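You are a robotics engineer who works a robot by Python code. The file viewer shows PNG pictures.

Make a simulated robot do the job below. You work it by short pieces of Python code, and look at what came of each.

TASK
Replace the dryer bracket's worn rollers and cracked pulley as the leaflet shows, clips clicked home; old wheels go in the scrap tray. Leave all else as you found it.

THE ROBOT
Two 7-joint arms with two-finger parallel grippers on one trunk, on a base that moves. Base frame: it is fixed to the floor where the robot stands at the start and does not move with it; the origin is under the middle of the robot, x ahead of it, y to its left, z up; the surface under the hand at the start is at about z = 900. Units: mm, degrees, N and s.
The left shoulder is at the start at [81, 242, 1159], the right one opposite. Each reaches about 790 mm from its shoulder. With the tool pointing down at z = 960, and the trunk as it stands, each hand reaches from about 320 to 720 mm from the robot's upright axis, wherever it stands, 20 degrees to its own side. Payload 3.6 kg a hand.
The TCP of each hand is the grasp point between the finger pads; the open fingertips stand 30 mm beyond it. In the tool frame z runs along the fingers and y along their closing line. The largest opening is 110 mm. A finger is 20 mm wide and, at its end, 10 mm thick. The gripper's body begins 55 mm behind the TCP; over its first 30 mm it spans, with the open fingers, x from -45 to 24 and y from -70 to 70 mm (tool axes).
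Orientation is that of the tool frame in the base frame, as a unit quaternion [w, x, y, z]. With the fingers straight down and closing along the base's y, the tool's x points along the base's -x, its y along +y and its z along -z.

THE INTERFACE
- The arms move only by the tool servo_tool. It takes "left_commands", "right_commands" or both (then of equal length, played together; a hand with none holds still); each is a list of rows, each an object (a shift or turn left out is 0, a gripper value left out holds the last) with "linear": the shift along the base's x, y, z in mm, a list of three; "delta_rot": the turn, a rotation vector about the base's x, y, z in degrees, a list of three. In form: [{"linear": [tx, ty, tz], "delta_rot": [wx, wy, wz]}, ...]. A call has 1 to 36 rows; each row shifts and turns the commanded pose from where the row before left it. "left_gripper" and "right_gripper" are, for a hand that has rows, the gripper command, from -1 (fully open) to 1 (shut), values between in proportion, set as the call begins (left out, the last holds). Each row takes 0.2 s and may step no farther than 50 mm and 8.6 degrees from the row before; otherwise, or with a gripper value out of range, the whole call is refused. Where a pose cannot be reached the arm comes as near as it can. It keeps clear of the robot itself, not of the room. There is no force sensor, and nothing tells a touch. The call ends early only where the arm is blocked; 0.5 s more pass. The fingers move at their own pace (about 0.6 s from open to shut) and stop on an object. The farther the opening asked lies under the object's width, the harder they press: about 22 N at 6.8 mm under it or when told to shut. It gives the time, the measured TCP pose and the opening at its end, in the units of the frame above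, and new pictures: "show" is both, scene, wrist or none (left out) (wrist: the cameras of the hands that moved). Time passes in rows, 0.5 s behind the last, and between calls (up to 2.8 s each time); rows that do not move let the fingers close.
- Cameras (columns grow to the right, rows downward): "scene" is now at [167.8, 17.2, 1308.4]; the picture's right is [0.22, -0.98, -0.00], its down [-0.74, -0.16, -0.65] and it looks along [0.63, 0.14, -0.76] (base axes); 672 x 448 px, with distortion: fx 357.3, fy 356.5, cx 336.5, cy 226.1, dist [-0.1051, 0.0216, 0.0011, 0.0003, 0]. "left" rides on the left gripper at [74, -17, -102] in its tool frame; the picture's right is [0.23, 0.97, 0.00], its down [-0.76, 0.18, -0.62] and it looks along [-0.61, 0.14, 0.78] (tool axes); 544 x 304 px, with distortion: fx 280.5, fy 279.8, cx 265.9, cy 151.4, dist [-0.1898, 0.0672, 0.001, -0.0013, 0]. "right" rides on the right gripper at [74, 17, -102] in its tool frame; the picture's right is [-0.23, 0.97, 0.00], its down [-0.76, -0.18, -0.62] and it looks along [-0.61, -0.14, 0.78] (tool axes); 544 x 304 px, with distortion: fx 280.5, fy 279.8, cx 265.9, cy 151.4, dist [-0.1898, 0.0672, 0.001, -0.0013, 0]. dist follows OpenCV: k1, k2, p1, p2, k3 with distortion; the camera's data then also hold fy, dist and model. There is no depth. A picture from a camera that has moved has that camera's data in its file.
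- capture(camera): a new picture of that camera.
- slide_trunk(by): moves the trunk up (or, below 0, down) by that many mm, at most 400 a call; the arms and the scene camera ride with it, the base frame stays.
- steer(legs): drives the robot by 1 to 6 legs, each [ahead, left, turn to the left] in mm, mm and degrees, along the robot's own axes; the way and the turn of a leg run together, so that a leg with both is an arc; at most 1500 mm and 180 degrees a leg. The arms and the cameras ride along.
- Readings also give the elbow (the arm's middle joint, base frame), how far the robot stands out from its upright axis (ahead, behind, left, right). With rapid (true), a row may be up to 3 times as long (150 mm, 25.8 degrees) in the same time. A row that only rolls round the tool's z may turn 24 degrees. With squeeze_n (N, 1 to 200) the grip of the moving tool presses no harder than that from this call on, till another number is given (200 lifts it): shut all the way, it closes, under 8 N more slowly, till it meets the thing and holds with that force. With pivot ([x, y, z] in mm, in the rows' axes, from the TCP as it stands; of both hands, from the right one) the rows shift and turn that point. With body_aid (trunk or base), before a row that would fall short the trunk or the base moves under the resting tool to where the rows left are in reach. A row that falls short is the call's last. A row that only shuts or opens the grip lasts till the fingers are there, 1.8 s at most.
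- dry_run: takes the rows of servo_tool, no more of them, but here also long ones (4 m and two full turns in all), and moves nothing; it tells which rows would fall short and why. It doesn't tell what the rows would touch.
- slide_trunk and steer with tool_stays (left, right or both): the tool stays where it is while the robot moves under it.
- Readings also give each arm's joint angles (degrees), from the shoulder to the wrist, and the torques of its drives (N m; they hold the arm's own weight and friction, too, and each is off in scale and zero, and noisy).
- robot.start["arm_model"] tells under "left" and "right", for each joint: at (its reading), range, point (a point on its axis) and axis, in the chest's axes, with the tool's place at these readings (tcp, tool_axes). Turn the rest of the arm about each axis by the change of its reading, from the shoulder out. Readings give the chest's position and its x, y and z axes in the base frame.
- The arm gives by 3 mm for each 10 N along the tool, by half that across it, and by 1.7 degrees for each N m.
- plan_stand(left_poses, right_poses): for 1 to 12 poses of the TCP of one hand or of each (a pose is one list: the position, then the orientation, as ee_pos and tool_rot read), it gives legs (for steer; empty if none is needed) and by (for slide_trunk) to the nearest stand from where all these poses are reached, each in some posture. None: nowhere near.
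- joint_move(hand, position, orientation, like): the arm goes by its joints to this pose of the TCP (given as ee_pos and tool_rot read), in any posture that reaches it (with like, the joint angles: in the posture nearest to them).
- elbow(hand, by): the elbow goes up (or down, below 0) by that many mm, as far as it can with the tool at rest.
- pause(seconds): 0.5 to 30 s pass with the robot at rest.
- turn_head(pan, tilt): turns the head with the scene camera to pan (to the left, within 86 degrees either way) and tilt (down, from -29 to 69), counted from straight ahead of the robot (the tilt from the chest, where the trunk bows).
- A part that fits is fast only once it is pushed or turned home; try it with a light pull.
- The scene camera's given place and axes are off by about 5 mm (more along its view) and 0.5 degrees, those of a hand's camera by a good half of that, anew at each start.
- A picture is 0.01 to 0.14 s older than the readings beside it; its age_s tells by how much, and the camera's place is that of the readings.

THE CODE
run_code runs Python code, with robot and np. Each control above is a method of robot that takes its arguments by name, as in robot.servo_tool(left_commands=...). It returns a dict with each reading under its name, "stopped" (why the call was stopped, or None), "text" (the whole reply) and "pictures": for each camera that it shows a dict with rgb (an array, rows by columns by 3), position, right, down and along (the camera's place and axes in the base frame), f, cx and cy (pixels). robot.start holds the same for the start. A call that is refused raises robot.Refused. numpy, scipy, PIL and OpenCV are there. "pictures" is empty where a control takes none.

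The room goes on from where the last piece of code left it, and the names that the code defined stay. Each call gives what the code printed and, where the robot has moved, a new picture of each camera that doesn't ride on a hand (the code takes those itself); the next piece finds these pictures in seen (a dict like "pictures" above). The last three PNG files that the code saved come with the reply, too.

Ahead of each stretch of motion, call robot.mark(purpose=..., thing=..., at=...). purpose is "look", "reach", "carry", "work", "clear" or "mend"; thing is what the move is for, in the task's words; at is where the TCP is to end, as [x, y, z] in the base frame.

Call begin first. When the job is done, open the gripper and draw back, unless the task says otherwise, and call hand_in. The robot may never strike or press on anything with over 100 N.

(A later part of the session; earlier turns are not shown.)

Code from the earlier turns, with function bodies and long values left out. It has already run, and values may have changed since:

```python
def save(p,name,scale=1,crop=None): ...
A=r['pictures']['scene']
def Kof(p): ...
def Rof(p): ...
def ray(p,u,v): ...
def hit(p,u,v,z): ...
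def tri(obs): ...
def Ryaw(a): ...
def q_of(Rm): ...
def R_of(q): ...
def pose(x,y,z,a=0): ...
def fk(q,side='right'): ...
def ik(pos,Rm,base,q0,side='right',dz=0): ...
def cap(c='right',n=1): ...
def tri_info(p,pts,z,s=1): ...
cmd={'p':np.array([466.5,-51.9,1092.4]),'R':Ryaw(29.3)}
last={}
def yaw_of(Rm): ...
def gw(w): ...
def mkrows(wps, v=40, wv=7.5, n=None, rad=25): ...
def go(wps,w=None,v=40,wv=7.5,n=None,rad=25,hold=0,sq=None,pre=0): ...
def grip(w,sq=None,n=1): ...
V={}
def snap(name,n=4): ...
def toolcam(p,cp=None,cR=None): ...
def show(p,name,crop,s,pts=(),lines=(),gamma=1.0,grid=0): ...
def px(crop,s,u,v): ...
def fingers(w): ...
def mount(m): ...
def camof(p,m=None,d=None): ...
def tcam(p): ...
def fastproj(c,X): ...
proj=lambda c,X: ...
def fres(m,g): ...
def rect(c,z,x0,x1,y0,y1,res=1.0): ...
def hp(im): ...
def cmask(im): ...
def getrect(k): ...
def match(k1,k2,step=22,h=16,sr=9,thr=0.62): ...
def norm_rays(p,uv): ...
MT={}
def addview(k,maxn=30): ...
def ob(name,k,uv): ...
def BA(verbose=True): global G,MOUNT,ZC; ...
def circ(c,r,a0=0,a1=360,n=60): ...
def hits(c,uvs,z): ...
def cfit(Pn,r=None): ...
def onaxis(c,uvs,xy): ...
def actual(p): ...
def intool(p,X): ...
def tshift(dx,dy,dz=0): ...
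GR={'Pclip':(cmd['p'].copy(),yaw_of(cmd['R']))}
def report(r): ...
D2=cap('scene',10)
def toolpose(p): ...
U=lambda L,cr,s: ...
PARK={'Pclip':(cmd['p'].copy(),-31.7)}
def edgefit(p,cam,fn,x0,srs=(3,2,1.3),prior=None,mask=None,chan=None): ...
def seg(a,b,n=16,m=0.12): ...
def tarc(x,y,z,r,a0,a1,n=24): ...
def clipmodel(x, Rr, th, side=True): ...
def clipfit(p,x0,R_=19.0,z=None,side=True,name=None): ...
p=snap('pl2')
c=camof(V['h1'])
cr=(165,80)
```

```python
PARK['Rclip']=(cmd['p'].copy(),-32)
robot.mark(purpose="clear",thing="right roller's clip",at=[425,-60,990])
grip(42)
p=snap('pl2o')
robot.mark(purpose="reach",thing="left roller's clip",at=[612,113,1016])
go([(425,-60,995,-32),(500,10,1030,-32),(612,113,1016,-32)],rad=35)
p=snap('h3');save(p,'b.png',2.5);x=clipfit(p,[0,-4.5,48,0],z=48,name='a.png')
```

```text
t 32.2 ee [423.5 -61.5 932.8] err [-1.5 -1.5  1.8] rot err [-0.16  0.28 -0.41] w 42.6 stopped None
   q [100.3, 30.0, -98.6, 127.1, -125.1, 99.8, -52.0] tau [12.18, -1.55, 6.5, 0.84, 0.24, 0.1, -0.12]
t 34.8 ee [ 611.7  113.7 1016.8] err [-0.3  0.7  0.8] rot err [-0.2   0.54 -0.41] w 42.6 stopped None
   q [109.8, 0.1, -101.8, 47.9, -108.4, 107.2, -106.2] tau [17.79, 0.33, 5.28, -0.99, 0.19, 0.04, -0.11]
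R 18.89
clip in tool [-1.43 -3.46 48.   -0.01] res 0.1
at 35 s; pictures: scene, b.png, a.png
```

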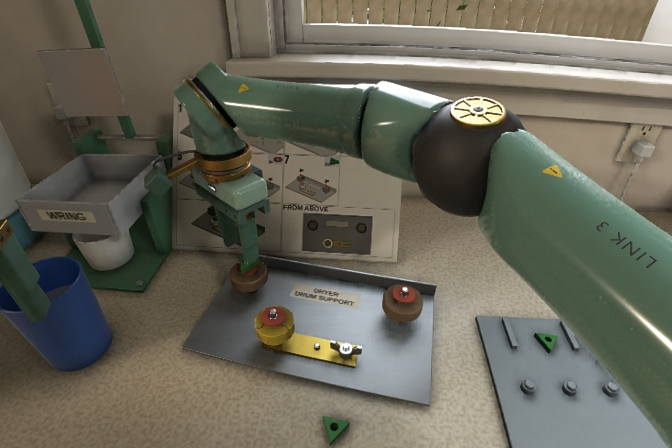

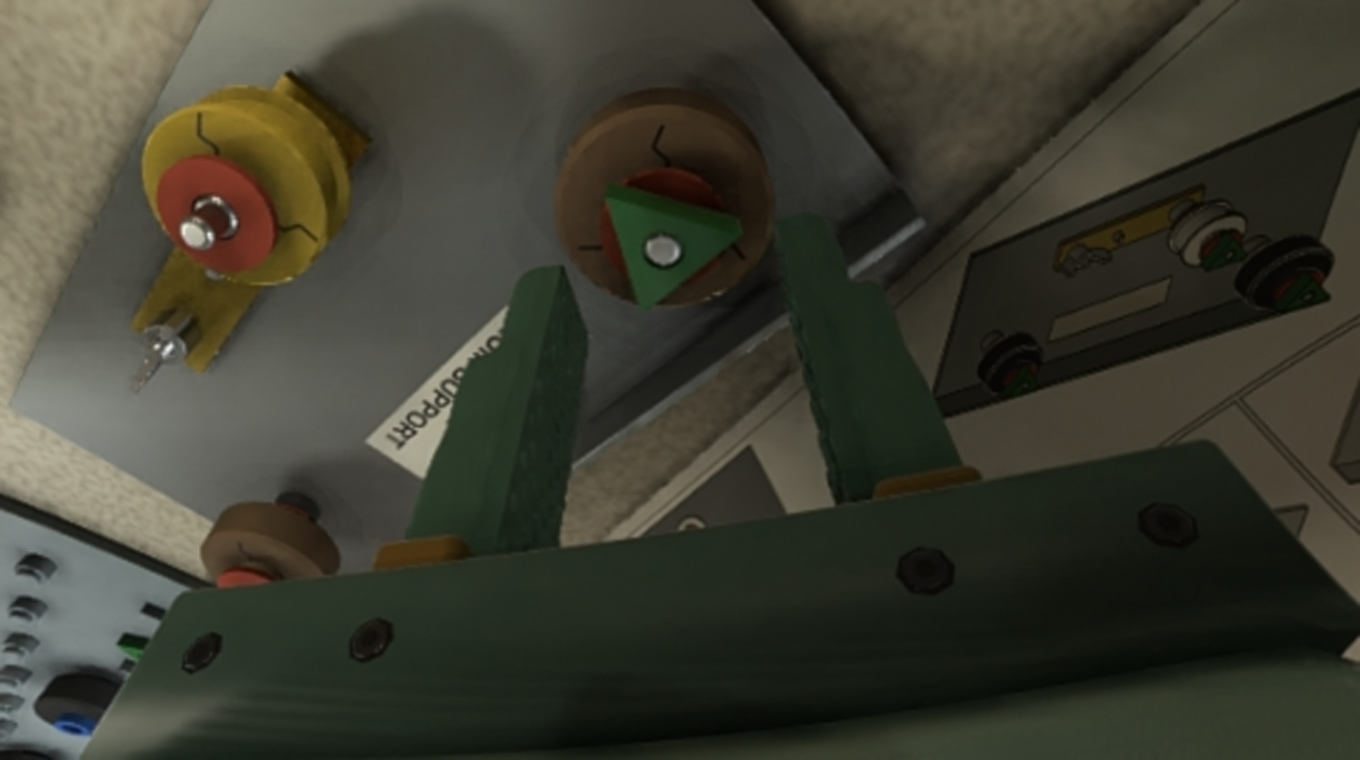

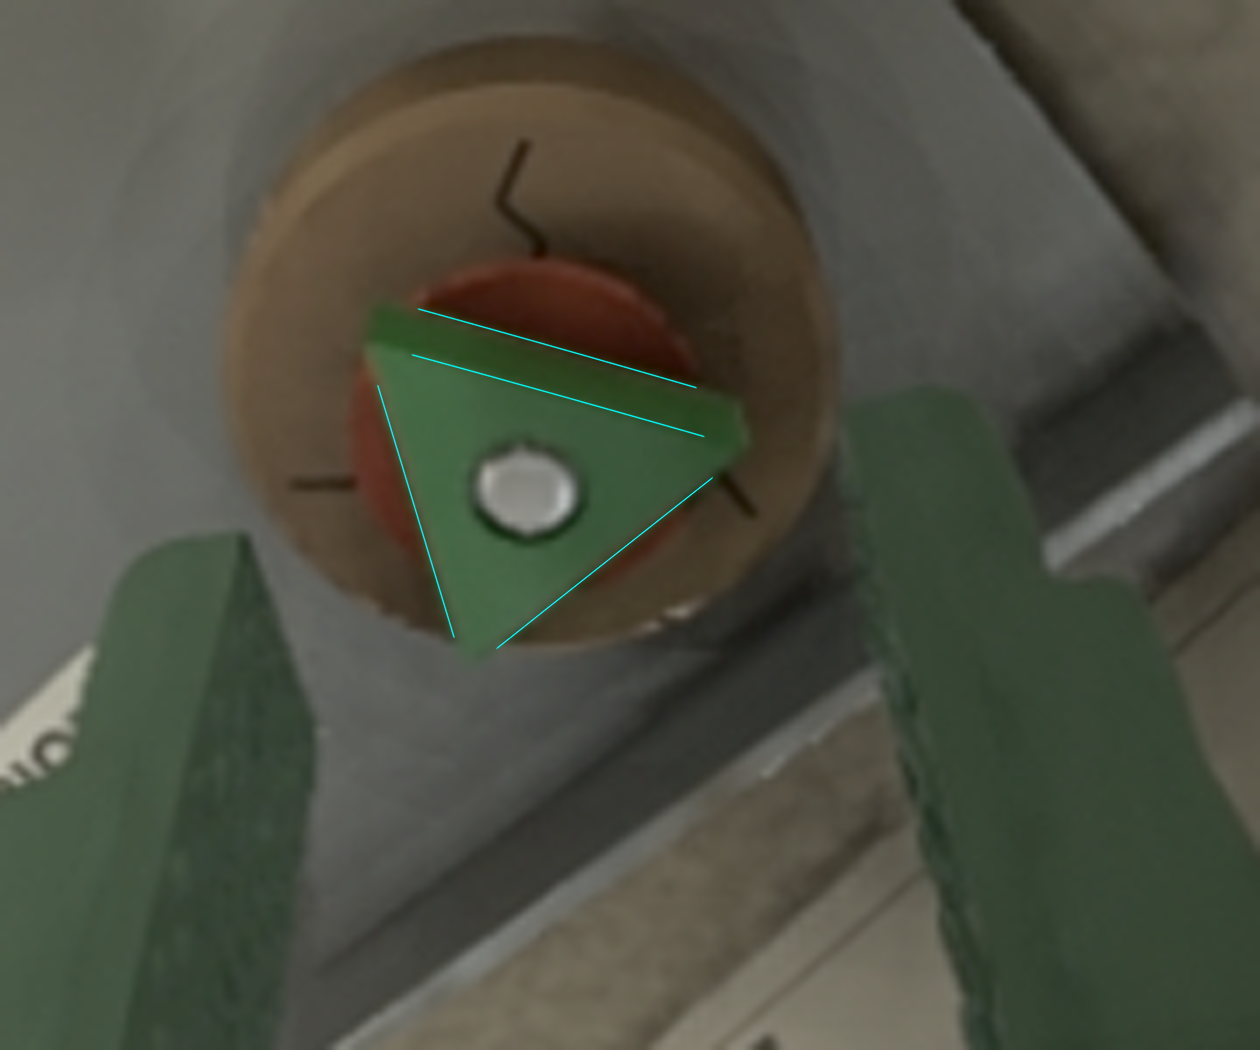

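```python
def clipheld(p,z=22,name=None):
    t=tcam(p);x,e,ls,E=edgefit(p,t,lambda x:clipmodel([x[0],x[1],z,x[2]],18.89,9.5,False),[0,-4.5,0],srs=(5,3,2,1.3))
    print('held clip',x,'res',round(e,2))
    if name: show(p,name,(190,30,370,180),7,lines=ls,gamma=0.7)
    return x
robot.mark(purpose="reach",thing="left roller's clip",at=[613,113,990])
go([tshift(-1.3,0.6,-26)],v=15)
p=snap('g3');x=clipfit(p,[0,-4.5,22,0],z=22)
assert abs(x[0])<3 and abs(x[1]+4.5)<3
if abs(x[1]+4.5)>0.6: go([tshift(x[0],x[1]+4.5,0)],w=0,n=1,hold=3)
else: grip(0)
p=snap('g3c');clipheld(p)
GR['Lclip']=(cmd['p'].copy(),yaw_of(cmd['R']))
assert 25<last['right_gripper_width']<29.5
robot.mark(purpose="work",thing="left roller's clip",at=[613,113,1015])
go([tshift(0,0,25)],v=4)
p=snap('u3');clipheld(p,name='a.png')
for k in ['g1c','u1','g2c','u2']: clipheld(V[k])
```

```text
t 35.8 ee [612.7 112.9 990.2] err [-0.72  0.08  0.2 ] rot err [-0.16  0.28 -0.41] w 42.6 stopped None
   q [107.1, 0.6, -101.9, 48.8, -109.1, 104.2, -104.3] tau [17.73, -0.04, 4.84, -1.18, 0.25, 0.01, -0.18]
R 18.81
clip in tool [ 0.52 -4.4  22.   -0.3 ] res 0.18
t 36.3 ee [612.4 112.8 989.9] err [-1.02 -0.02 -0.1 ] rot err [-0.11  0.03 -0.16] w 27.3 stopped None
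   q [107.2, 0.8, -101.9, 49.7, -109.3, 103.8, -103.6] tau [18.28, -1.11, 5.26, -0.84, 0.5, 0.3, -0.2]
held clip [ 0.57 -4.38 -0.26] res 0.22
t 38.5 ee [ 613.2  111.9 1015.8] err [-0.22 -0.92  0.8 ] rot err [-0.08  0.14 -0.16] w 27.3 stopped None
   q [109.8, 0.3, -102.1, 48.2, -108.3, 106.6, -106.0] tau [17.6, -0.41, 4.9, -1.23, 0.22, 0.07, -0.15]
held clip [ 0.29 -4.86 -0.29] res 0.09
held clip [-0.83 -4.47  0.41] res 0.1
held clip [-1.09 -5.04  0.18] res 0.11
held clip [-0.03 -4.55 -0.17] res 0.11
held clip [-0.35 -4.64  0.68] res 0.2
at 39 s; pictures: scene, a.png
```

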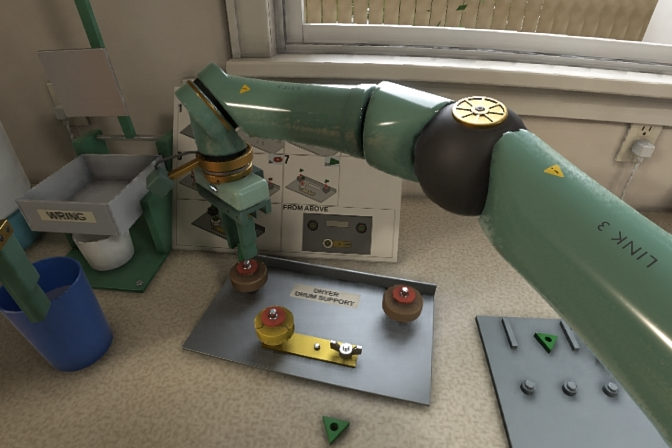

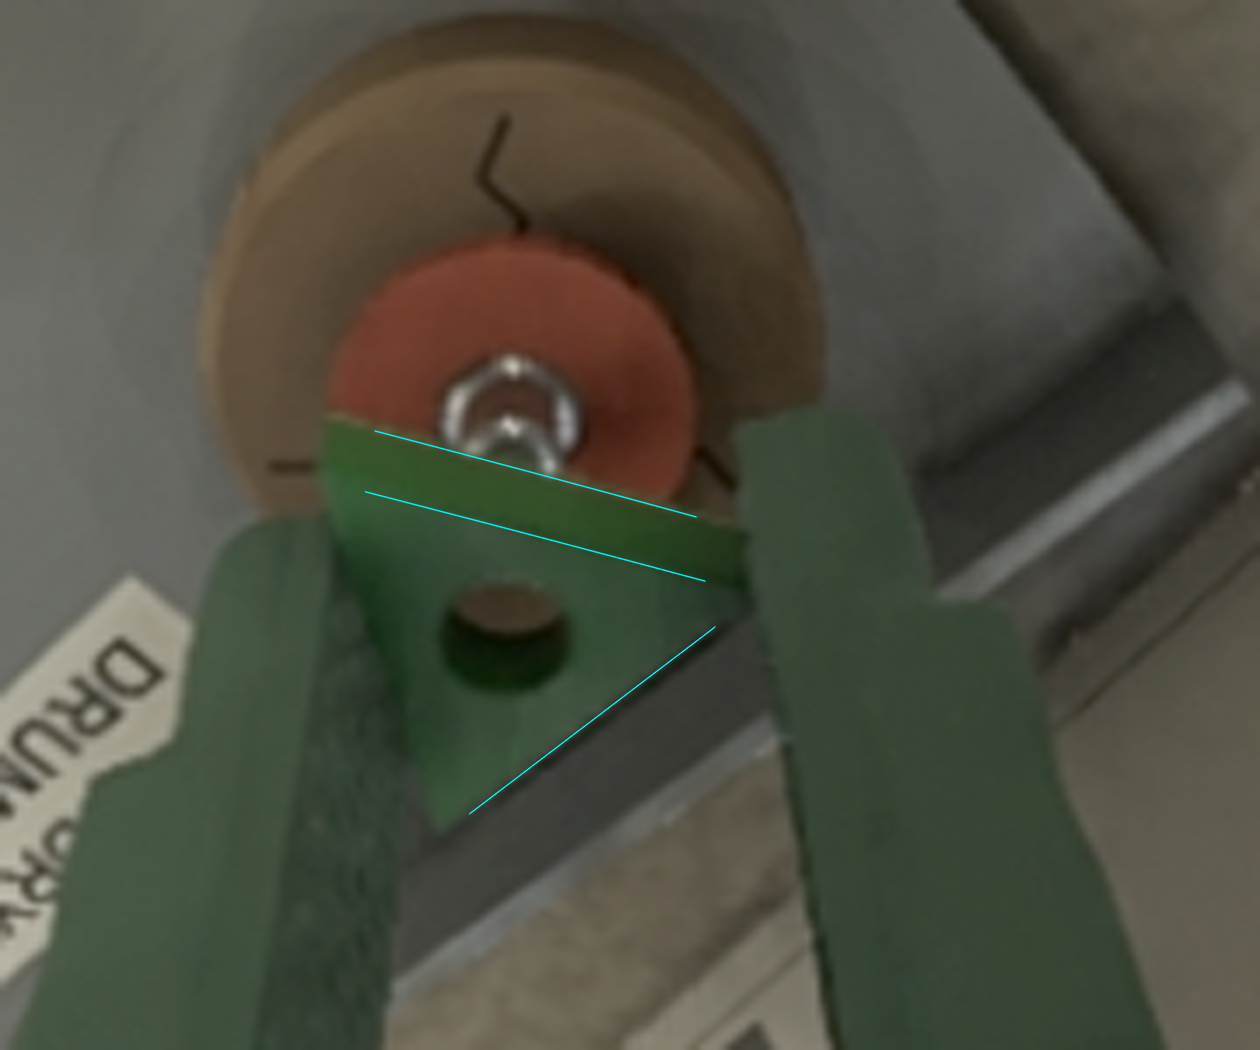

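```python
AX={}
for n,k,xy in [('P','Pclip',(-0.83,-4.47)),('R','Rclip',(-0.03,-4.55)),('L','Lclip',(0.57,-4.38))]:
    AX[n]=(GR[k][0]+Ryaw(GR[k][1])@np.array([*xy,0]))[:2];print(n,AX[n])
robot.mark(purpose="carry",thing="left roller's clip",at=[425,25,931])
go([(490,62,1022,-32),(425,25,985,-32),(425,25,931.5,-32)],v=35,rad=30,n=11)
PARK['Lclip']=(cmd['p'].copy(),-32)
p=snap('pl3');clipheld(p)
robot.mark(purpose="clear",thing="left roller's clip",at=[425,25,1000])
grip(44)
p=snap('pl3o')
robot.mark(purpose="reach",thing="pulley's upper washer",at=[*AX['P'],985.5])
go([(425,25,1012,-32),(*AX['P'],1022,-32),(*AX['P'],985.5,-32)],v=30,rad=25)
p=snap('w1');show(p,'a.png',(190,30,370,180),7,gamma=0.7)
```

```text
P [523.67  35.89]
R [ 600.46 -130.32]
L [610.62 109.41]
t 41.2 ee [424.7  25.6 933.3] err [-0.3  0.6  1.8] rot err [-0.08  0.14 -0.16] w 27.3 stopped None
   q [101.4, 15.5, -97.9, 109.2, -121.4, 99.1, -55.4] tau [13.56, -1.54, 6.87, 0.16, 0.31, 0.07, -0.17]
held clip [ 0.45 -4.91 -0.15] res 0.09
t 41.7 ee [424.9  25.9 933. ] err [-0.1  0.9  1.5] rot err [-0.08  0.14 -0.16] w 44.4 stopped None
   q [101.3, 15.5, -97.9, 109.0, -121.4, 99.1, -55.5] tau [13.37, -1.26, 7.01, 0.29, 0.23, 0.08, -0.12]
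t 43.8 ee [522.7  36.1 986. ] err [-0.97  0.21  0.5 ] rot err [-0.05  0.25 -0.3 ] w 44.4 stopped None
   q [108.8, 19.0, -98.1, 93.6, -113.3, 101.8, -76.6] tau [15.73, -0.65, 7.28, -0.23, 0.17, -0.01, -0.1]
at 44 s; pictures: scene, a.png
```

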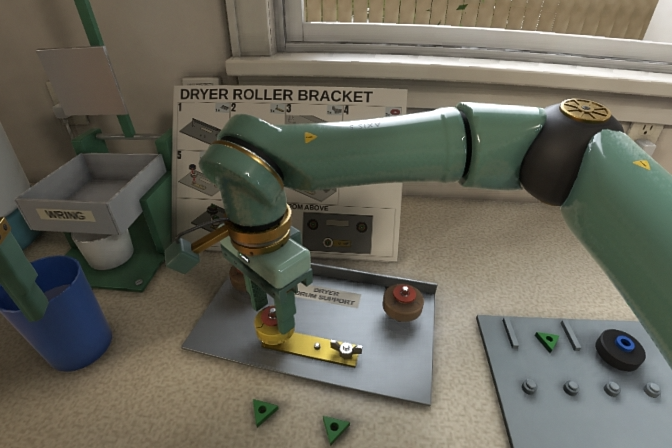

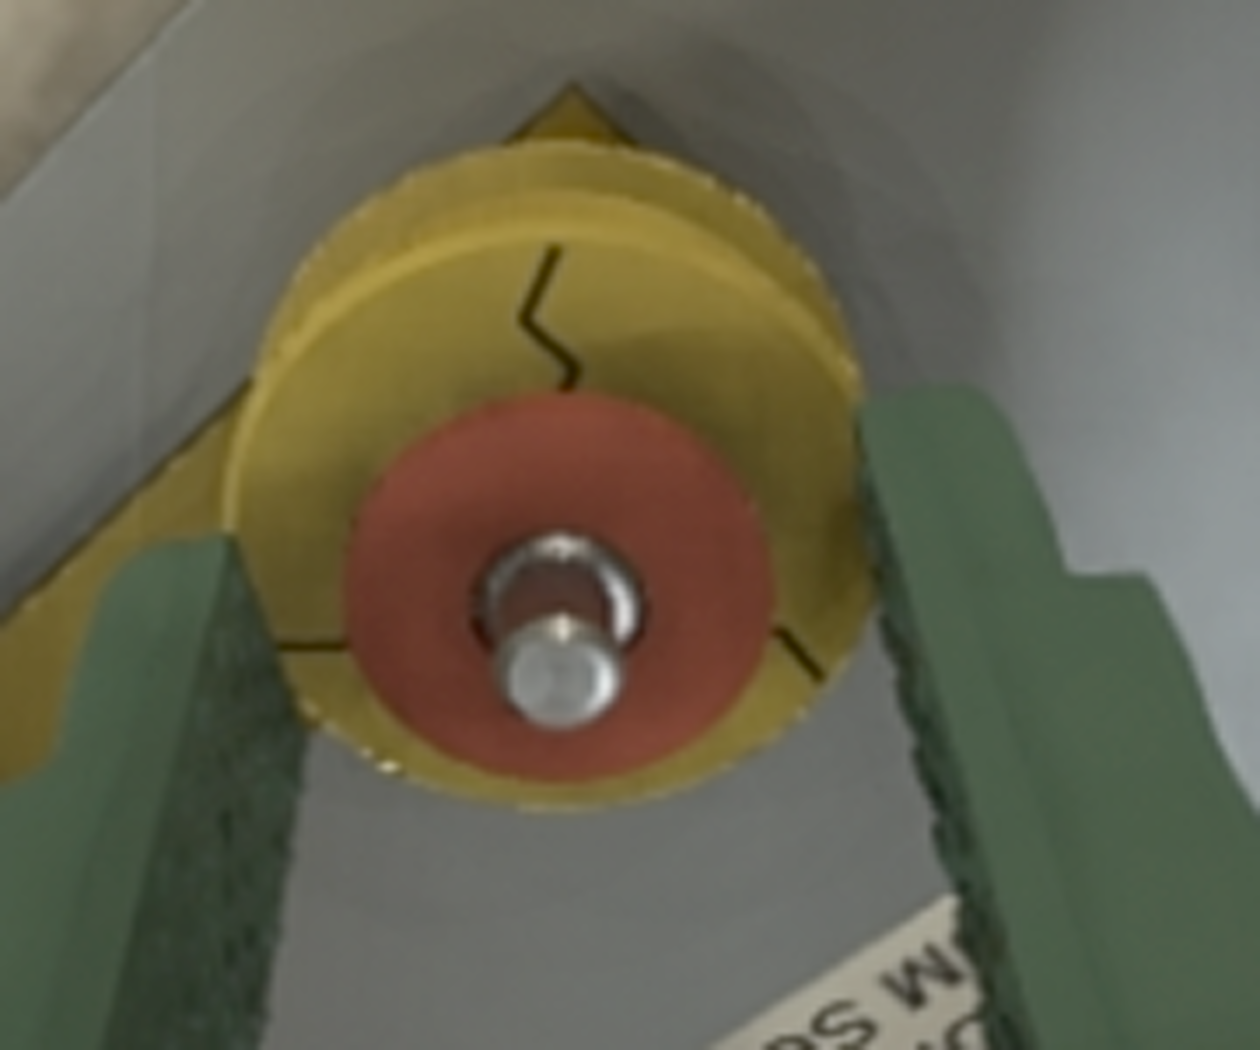

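```python
def discmodel(x,y,z,r,th,near=(-60,85),far=(115,265)):
    out=[]
    if near: out.append(tarc(x,y,z+th,r,*near))
    if far: out.append(tarc(x,y,z,r,*far))
    return out
p=V['w1'];t=tcam(p);cr=(190,30)
print('shaft top',hit(t,*px(cr,7,560,676),13.6))
x,e,ls,E=edgefit(p,t,lambda x:discmodel(x[0],x[1],24.5,x[2],x[3]),[0,0,16,3],srs=(5,3,2,1.3));print('washer',x,e)
x2,e,ls2,E=edgefit(p,t,lambda x:[tarc(x[0],x[1],24.5,x[2],-130,130)],[x[0],x[1],6.2],srs=(2,1.3));print('hole',x2,e)
x3,e,ls3,E=edgefit(p,t,lambda x:[tarc(x[0],x[1],13.6,x[2],70,290)],[x[0],x[1],4.4],srs=(3,2,1.3));print('top',x3,e)
x4,e,ls4,E=edgefit(p,t,lambda y:[tarc(x3[0],x3[1],y[0],y[1],130,250)],[33.5,26],srs=(3,2,1.3),prior=lambda y:[(y[1]-26)*0.3]);print('pulley',x4,e)
show(p,'a.png',(210,40,330,160),10,lines=ls+ls2+ls3+ls4,gamma=0.7)
```

```text
shaft top [ 2.09 -0.06 13.6 ]
washer [ 0.7  -0.33 15.68  4.06] 0.10911176780029479
hole [ 0.86 -0.96  6.01] 0.21126359866617217
top [ 1.61 -0.11  3.58] 0.09639366049222006
pulley [34.34 26.27] 0.3210752454579302
at 44 s; pictures: a.png
```

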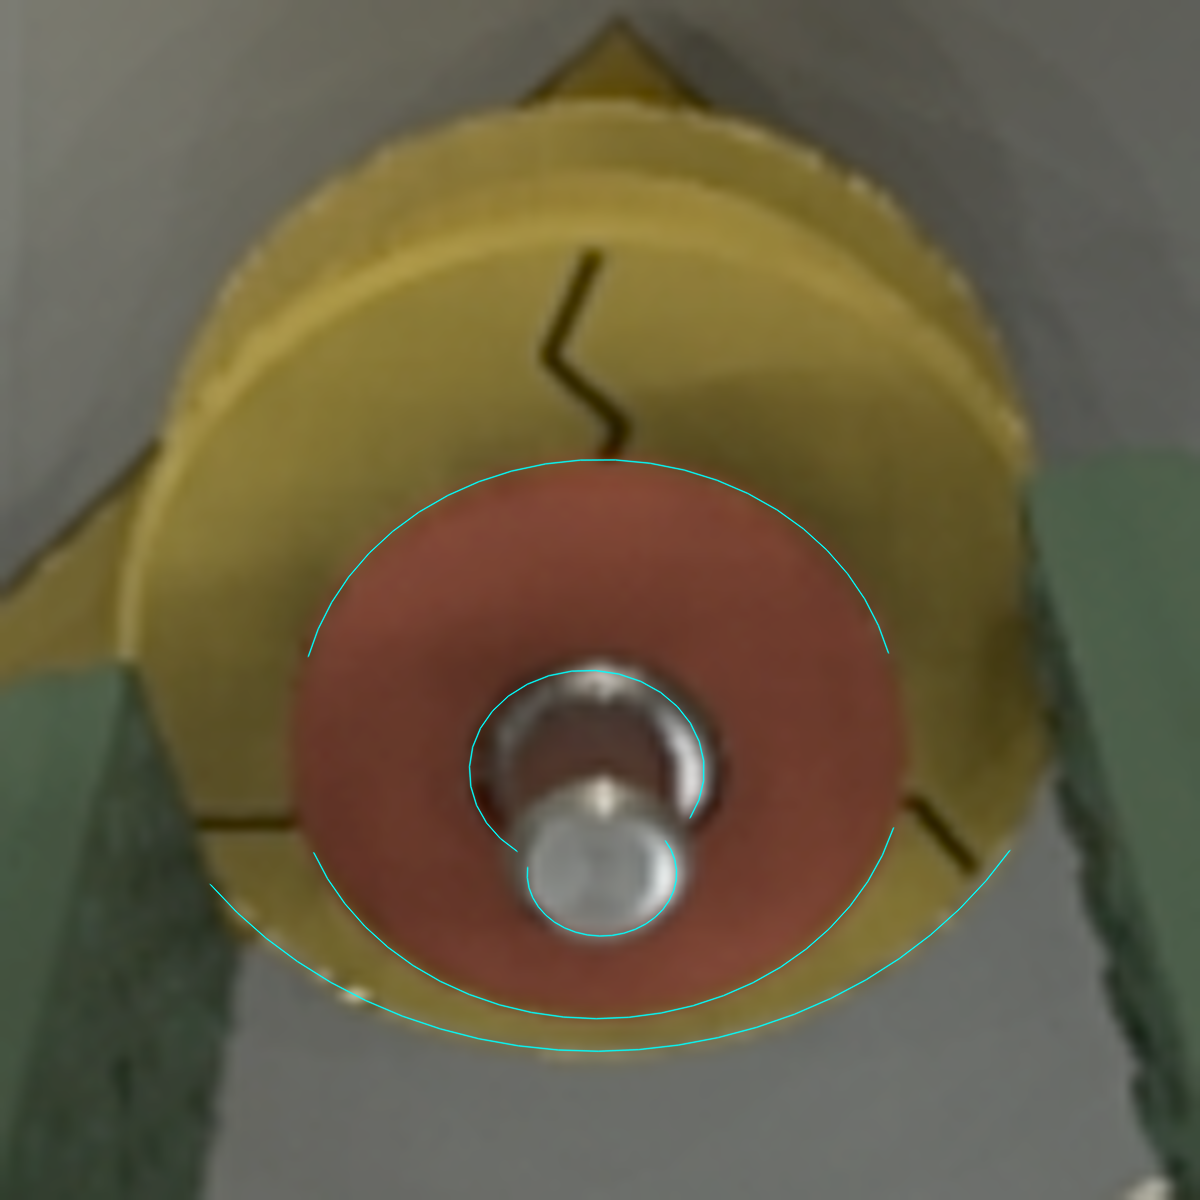

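```python
def washerfit(p,z,x0=(0,0),name=None,held=False,r=None,srs=(6,4,2,1.3),crop=(190,30,370,180)):
    t=tcam(p);kw=dict(near=(-45,60),far=(135,230)) if held else {}
    if r is None and held: r=15.7
    if r is None: x,e,ls,E=edgefit(p,t,lambda x:discmodel(x[0],x[1],z,x[2],4.0,**kw),[*x0,15.7],srs=srs)
    else: x,e,ls,E=edgefit(p,t,lambda x:discmodel(x[0],x[1],z,r,4.0,**kw),[*x0],srs=srs)
    print('washer in tool',x,'res',round(e,2))
    if name: show(p,name,crop,7,lines=ls,gamma=0.7)
    return x
grip(0)
p=snap('w1c');x=washerfit(p,24,held=True);GR['Pw']=(cmd['p'].copy(),x)
assert 27<last['right_gripper_width']<34
robot.mark(purpose="carry",thing="pulley's upper washer",at=[511,-299,988])
go([tshift(0,0,24)],v=7)
p=snap('w1u');x=washerfit(p,24,held=True,name='a.png')
```

```text
t 44.4 ee [522.6  36.1 985.9] err [-1.07  0.21  0.4 ] rot err [-0.05  0.25 -0.3 ] w 31.0 stopped None
   q [108.8, 18.9, -98.1, 93.6, -113.3, 101.8, -76.6] tau [15.42, -1.26, 6.93, -0.26, 0.26, -0.01, -0.12]
washer in tool [-0.4   0.17] res 0.2
t 45.9 ee [ 524.    35.9 1009.4] err [ 0.33  0.01 -0.1 ] rot err [-0.08  0.14 -0.3 ] w 31.0 stopped None
   q [111.5, 18.8, -97.4, 92.8, -111.7, 103.9, -78.3] tau [15.48, -0.96, 7.01, -0.91, 0.34, 0.14, -0.18]
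washer in tool [-0.43  0.07] res 0.16
at 46 s; pictures: scene, a.png
```

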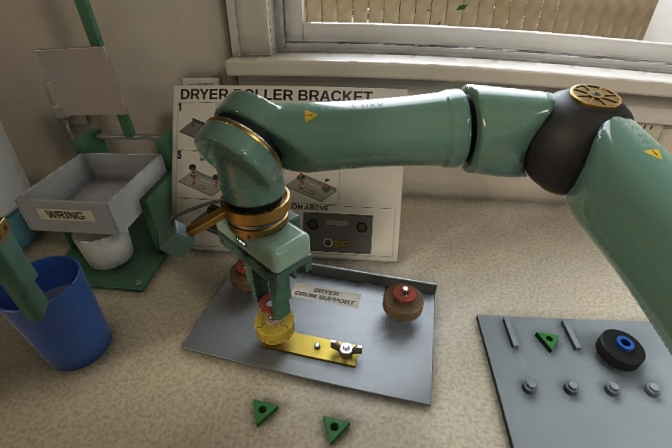

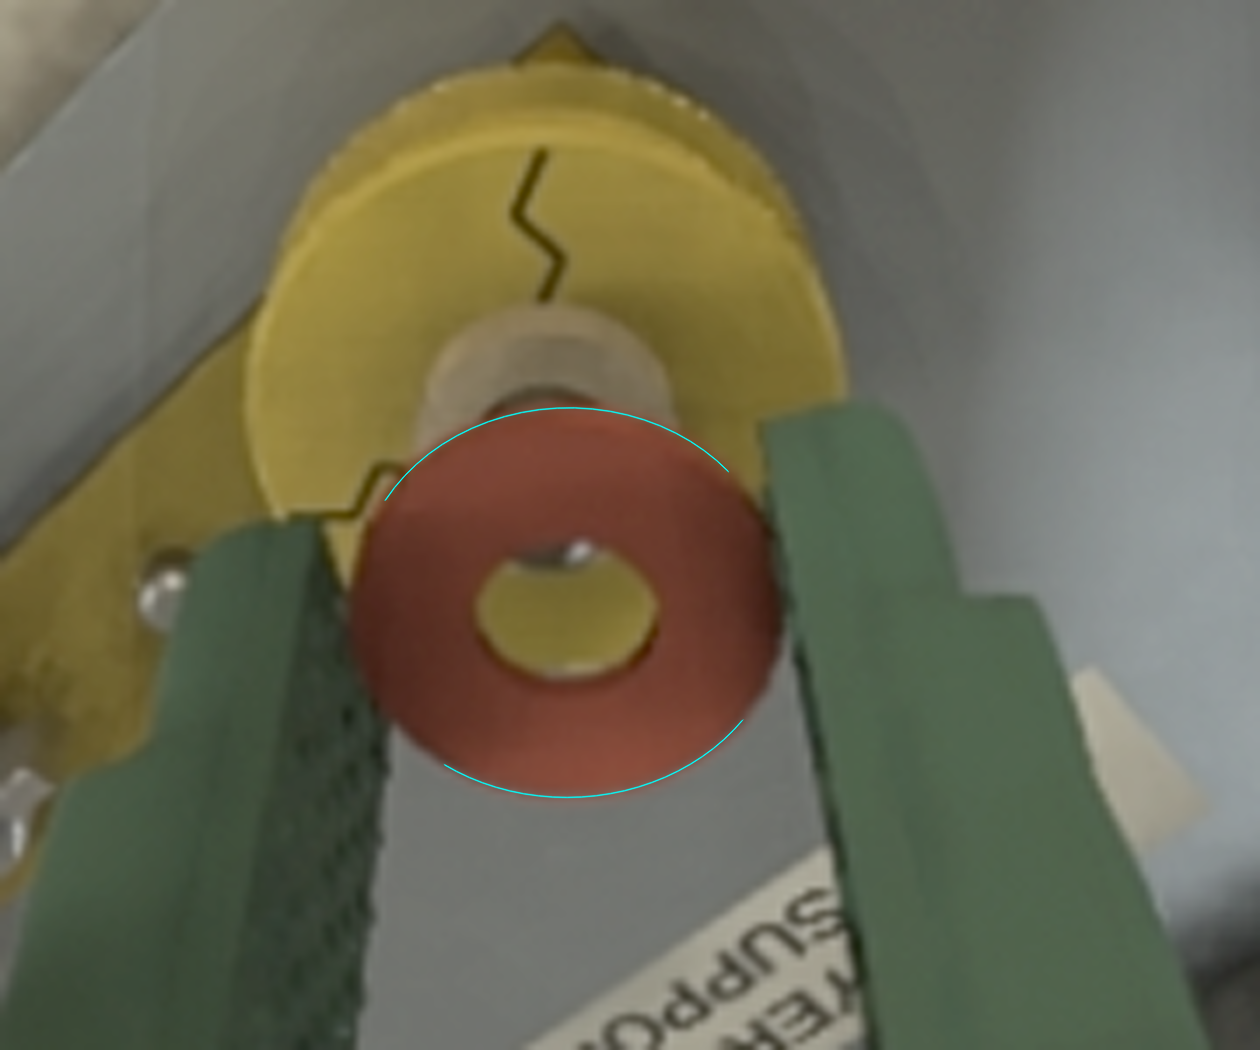

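```python
show(V['h2'],'a.png',(20,105,110,265),8,gamma=0.8)
show(V['k1'],'b.png',(120,145,215,240),10,gamma=0.7)
save(V['pl1'],'c.png',2.5)
```

```text
at 46 s; pictures: a.png, b.png, c.png
```

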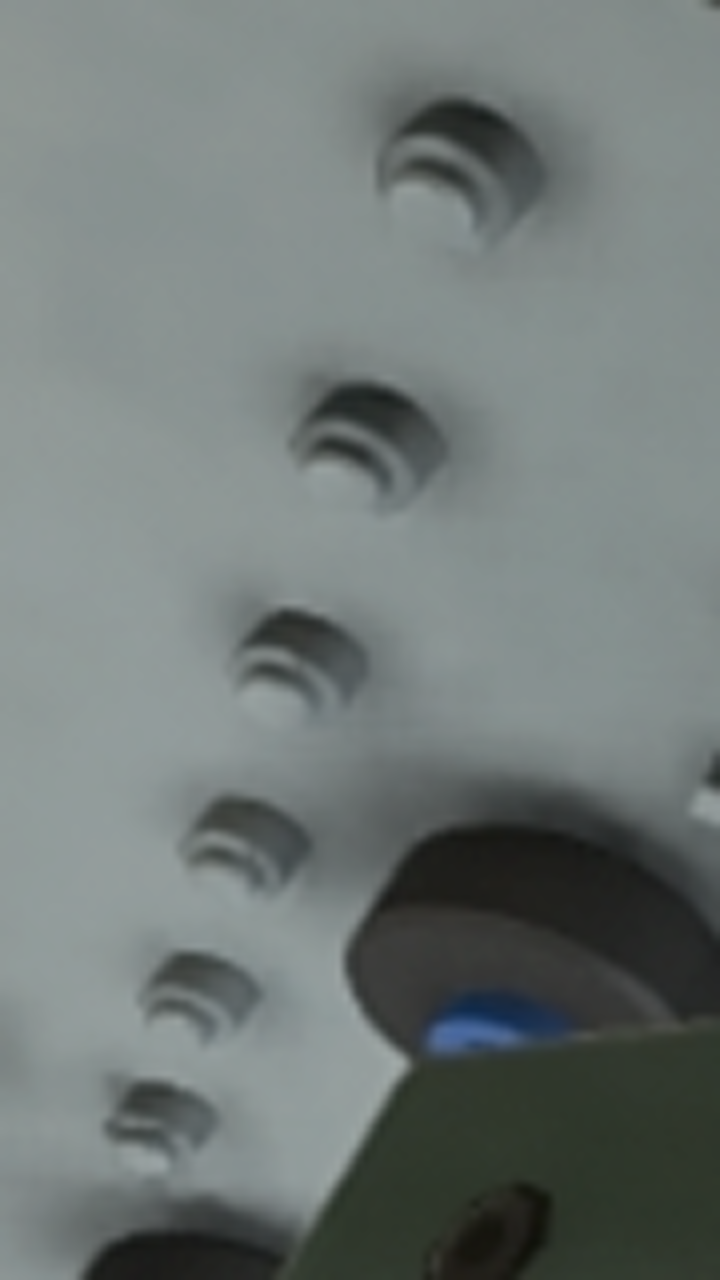

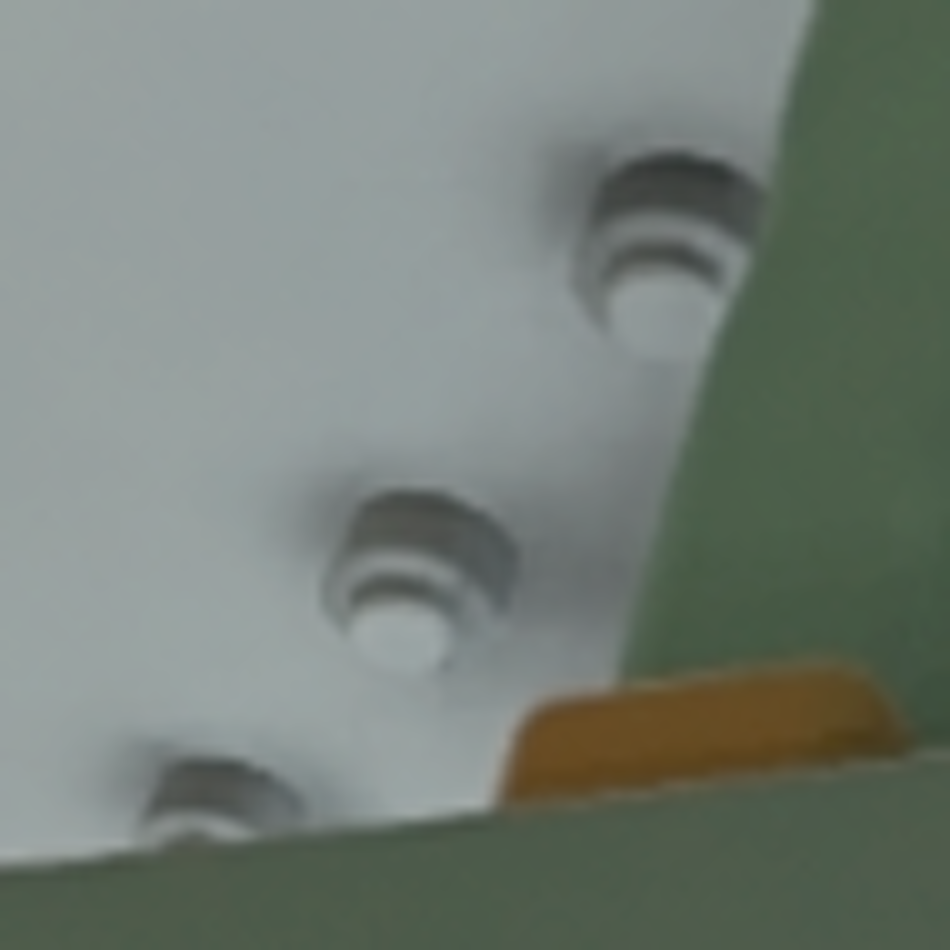

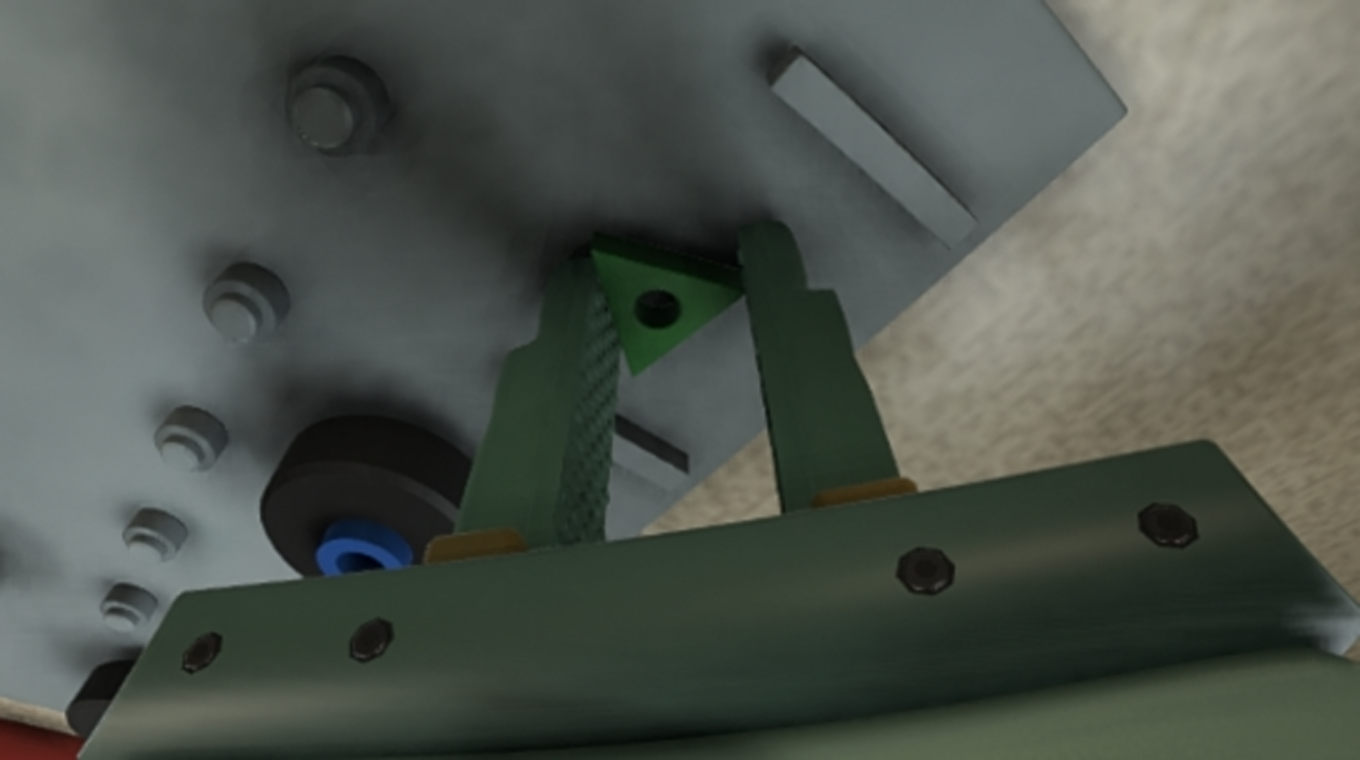

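```python
for n,uv in [('peg1',(430,212)),('peg2',(340,484)),('peg3',(274,702)),('peg4',(222,875))]: ob(n,'h2',px((20,105),8,*uv))
for n,uv in [('peg3',(662,312)),('peg4',(399,637))]: ob(n,'k1',px((120,145),10,*uv))
for n,uv in [('peg2',(322,118)),('peg3',(234,321)),('peg4',(181,456)),('matBL',(1128,111))]: ob(n,'pl1o',px((0,0),2.5,*uv))
ob('lab1','h2',px((0,0),2.5,835,11));ob('lab2','h2',px((0,0),2.5,893,87));ob('lab1','h3',px((0,0),2.5,365,440))
ob('R','h2',px((190,30),8,619,528));ob('R','g2',px((190,30),7,490,646))
ob('L','h3',px((190,30),7,527,491));ob('L','h1',px((360,40),10,693,698))
ob('P','h3',px((0,0),2.5,196,234));ob('P','w1',px((190,30),7,560,676));ob('FR','h3',px((0,0),2.5,9,405))
for k in ['pl1o','h2','g2','pl2o','h3','pl3o','w1']: addview(k,14)
print(len(MT));BA()
```

```text
29
mount [-0.35 -1.82  3.79  0.14  0.21 -0.05] sd [0.4  0.2  0.67 0.05 0.06 0.07] G [9.76 1.13] ZC 899.39 0.69 rms [0.86, 0.39, 0.72]
R0 [ 0.81  1.66  0.52  0.12 -0.14  0.09]
R1 [ 0.16  0.51 -0.21  0.11  0.04 -0.01]
h1 [-0.03  0.98 -0.39 -0.02 -0.1   0.05]
g1 [-0.38 -0.46 -0.82 -0.02  0.1   0.  ]
u1 [-0.4   0.18 -0.31  0.06  0.09 -0.02]
k1 [ 0.2  -0.55 -0.52  0.13 -0.06 -0.11]
pl1o [-0.22 -0.54  0.16 -0.13  0.11 -0.01]
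h2 [ 0.06 -0.46 -0.13  0.08  0.05 -0.02]
g2 [ 0.32  0.46  0.06 -0.07 -0.03 -0.07]
pl2o [-0.51 -1.46 -0.39  0.03  0.03  0.07]
h3 [-0.81  0.08  0.26 -0.   -0.03 -0.03]
pl3o [ 0.71  0.07  0.21 -0.04 -0.02  0.03]
w1 [ 0.1  -0.47  1.55 -0.09  0.06 -0.03]
P [522.57  35.03 971.09] [0.39 0.35 0.76]
lab1 [603.65 -65.53 907.77] [0.44 0.39 0.83]
lab2 [632.97 -66.62 908.38] [0.56 0.4  0.96]
FR [ 469.85 -174.91  905.48] [0.43 0.48 0.85]
cv0 [503.53  35.84 971.94] [0.4  0.36 0.8 ]
cv1 [531.91  51.19 972.52] [0.46 0.35 0.84]
cv2 [530.99  18.81 972.12] [0.43 0.37 0.79]
peg1 [ 510.75 -298.65  919.87] [0.46 0.56 0.89]
matBL [ 622.4  -246.5   909.07] [0.59 0.44 0.84]
matFL [ 387.8  -272.41  907.12] [0.51 0.82 0.95]
peg2 [ 516.64 -353.28  919.7 ] [0.5  0.89 1.17]
peg3 [ 523.33 -408.02  918.94] [0.52 1.12 1.12]
peg4 [ 529.65 -463.37  918.02] [0.59 1.7  1.27]
R [ 601.88 -131.53  964.9 ] [1.24 1.32 3.09]
L [610.12 108.97 967.13] [0.69 0.41 1.07]
at 46 s; pictures: none, as the robot has not moved
```

```python
for k in ['g1c','g2c','g3c']: clipheld(V[k],22.5)
print(washerfit(V['w1'],24.5));x=washerfit(V['w1u'],24.5,held=True)
PEG={1:np.array([510.75,-298.65]),2:np.array([516.9,-353.3]),3:np.array([523.3,-408.0])}
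def over(xy,part,yaw,off=(0,0)): return np.array(xy)-(Ryaw(yaw)@np.array([part[0],part[1],0]))[:2]+off
tg=over(PEG[1],x,-32,(0.5,0.6))
robot.mark(purpose="carry",thing="pulley's upper washer",at=[*tg,943])
go([(520,-120,1012,-32),(*tg,985,-32),(*tg,951.5,-32)],rad=30,n=14)
p=snap('wp1');x=washerfit(p,24.5,held=True);t=tcam(p)
X=intool(p,[*PEG[1],920]);print(X)
show(p,'a.png',(220,70,320,160),11,lines=[proj(t,circ((x[0],x[1],X[2]),5.2))],gamma=0.7)
show(p,'b.png',(220,70,320,160),11,gamma=0.7)
```

```text
held clip [-1.12 -4.53  0.42] res 0.1
held clip [-0.34 -4.61 -0.2 ] res 0.12
held clip [ 0.26 -4.42 -0.2 ] res 0.21
washer in tool [ 0.71 -0.3  15.59] res 0.11
[ 0.71 -0.3  15.59]
washer in tool [-0.69 -0.01] res 0.17
t 49.3 ee [ 507.9 -297.1  953.3] err [-2.77  0.57  1.8 ] rot err [-0.05  0.25 -0.3 ] w 31.0 stopped None
   q [112.6, 86.4, -106.6, 141.7, -125.8, 105.4, -96.6] tau [5.99, -2.73, 5.84, 0.52, 0.35, 0.11, -0.13]
washer in tool [-0.83  0.16] res 0.11
[-1.94 -0.14 32.27]
at 49 s; pictures: scene, a.png, b.png
```

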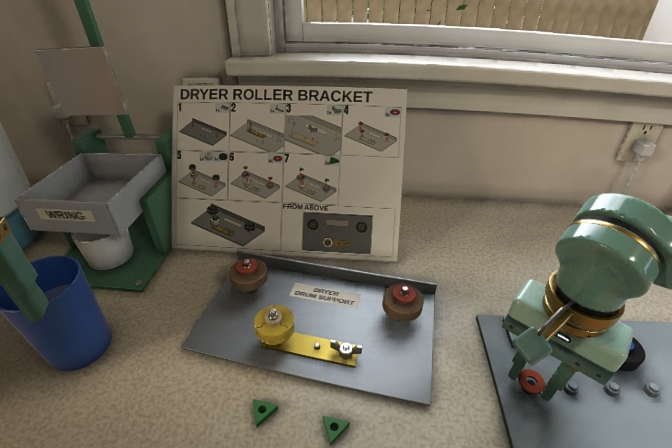

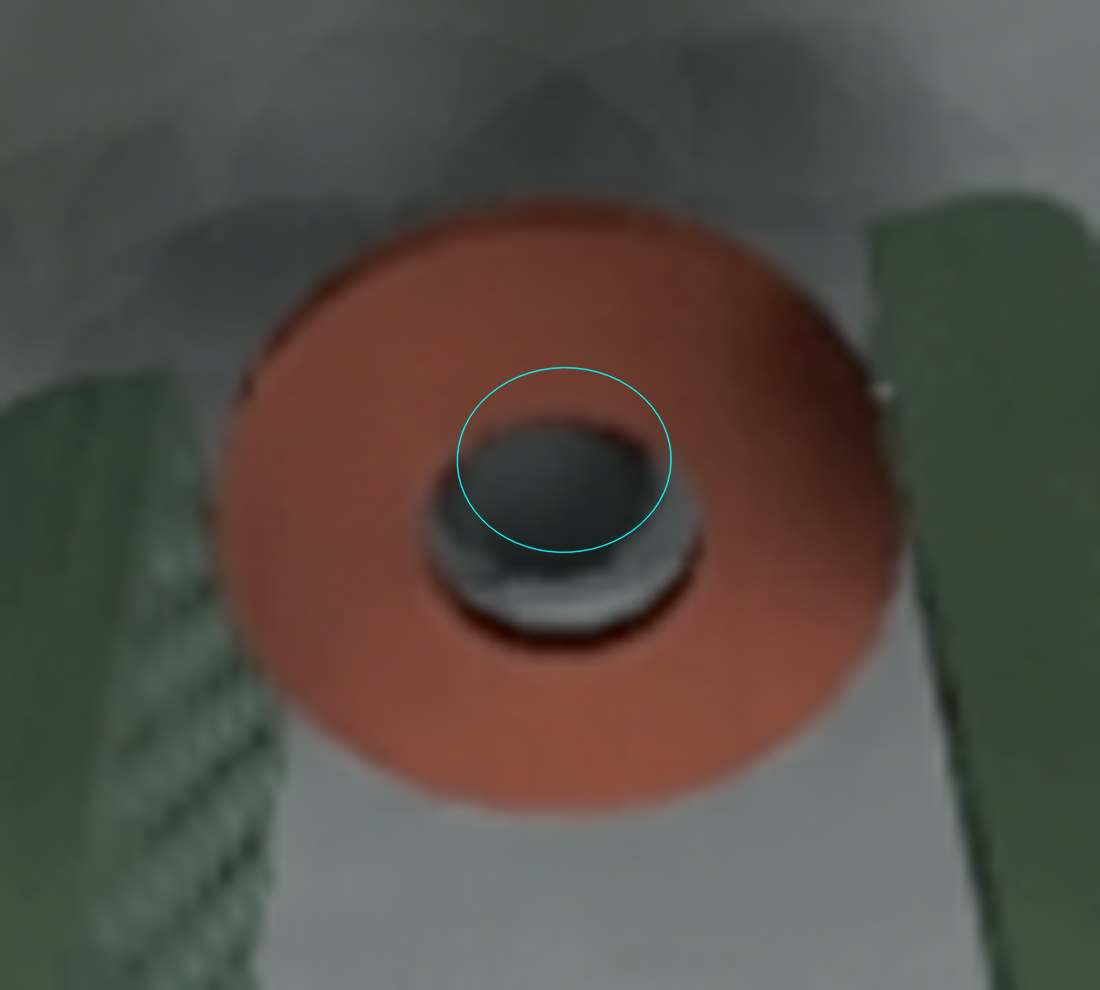

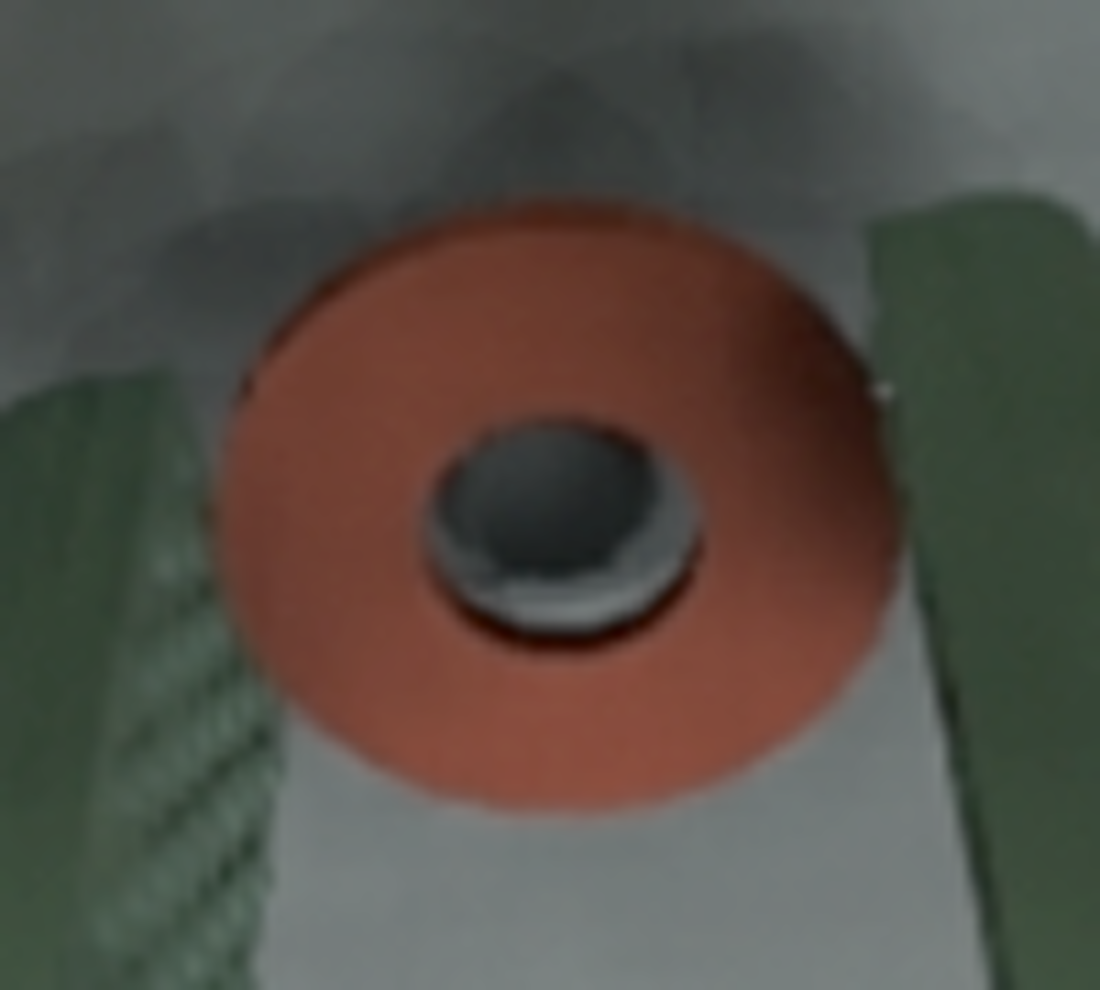

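```python
a=tshift(-1.3,-0.6,-1.5);b=tshift(-1.3,-0.6,-8.5)
go([a,b],v=3.5,rad=1)
p=snap('wp1d');x=washerfit(p,24.5,held=True)
show(p,'b.png',(220,70,320,160),11,gamma=0.7)
```

```text
t 50.3 ee [ 510.6 -299.1  944.2] err [-0.86 -0.23  1.2 ] rot err [-0.02  0.36 -0.3 ] w 31.0 stopped None
   q [111.1, 86.6, -107.5, 141.1, -126.7, 103.5, -96.4] tau [5.08, -3.19, 5.5, 0.66, 0.24, 0.03, -0.13]
washer in tool [-0.84  0.23] res 0.14
at 50 s; pictures: scene, b.png
```

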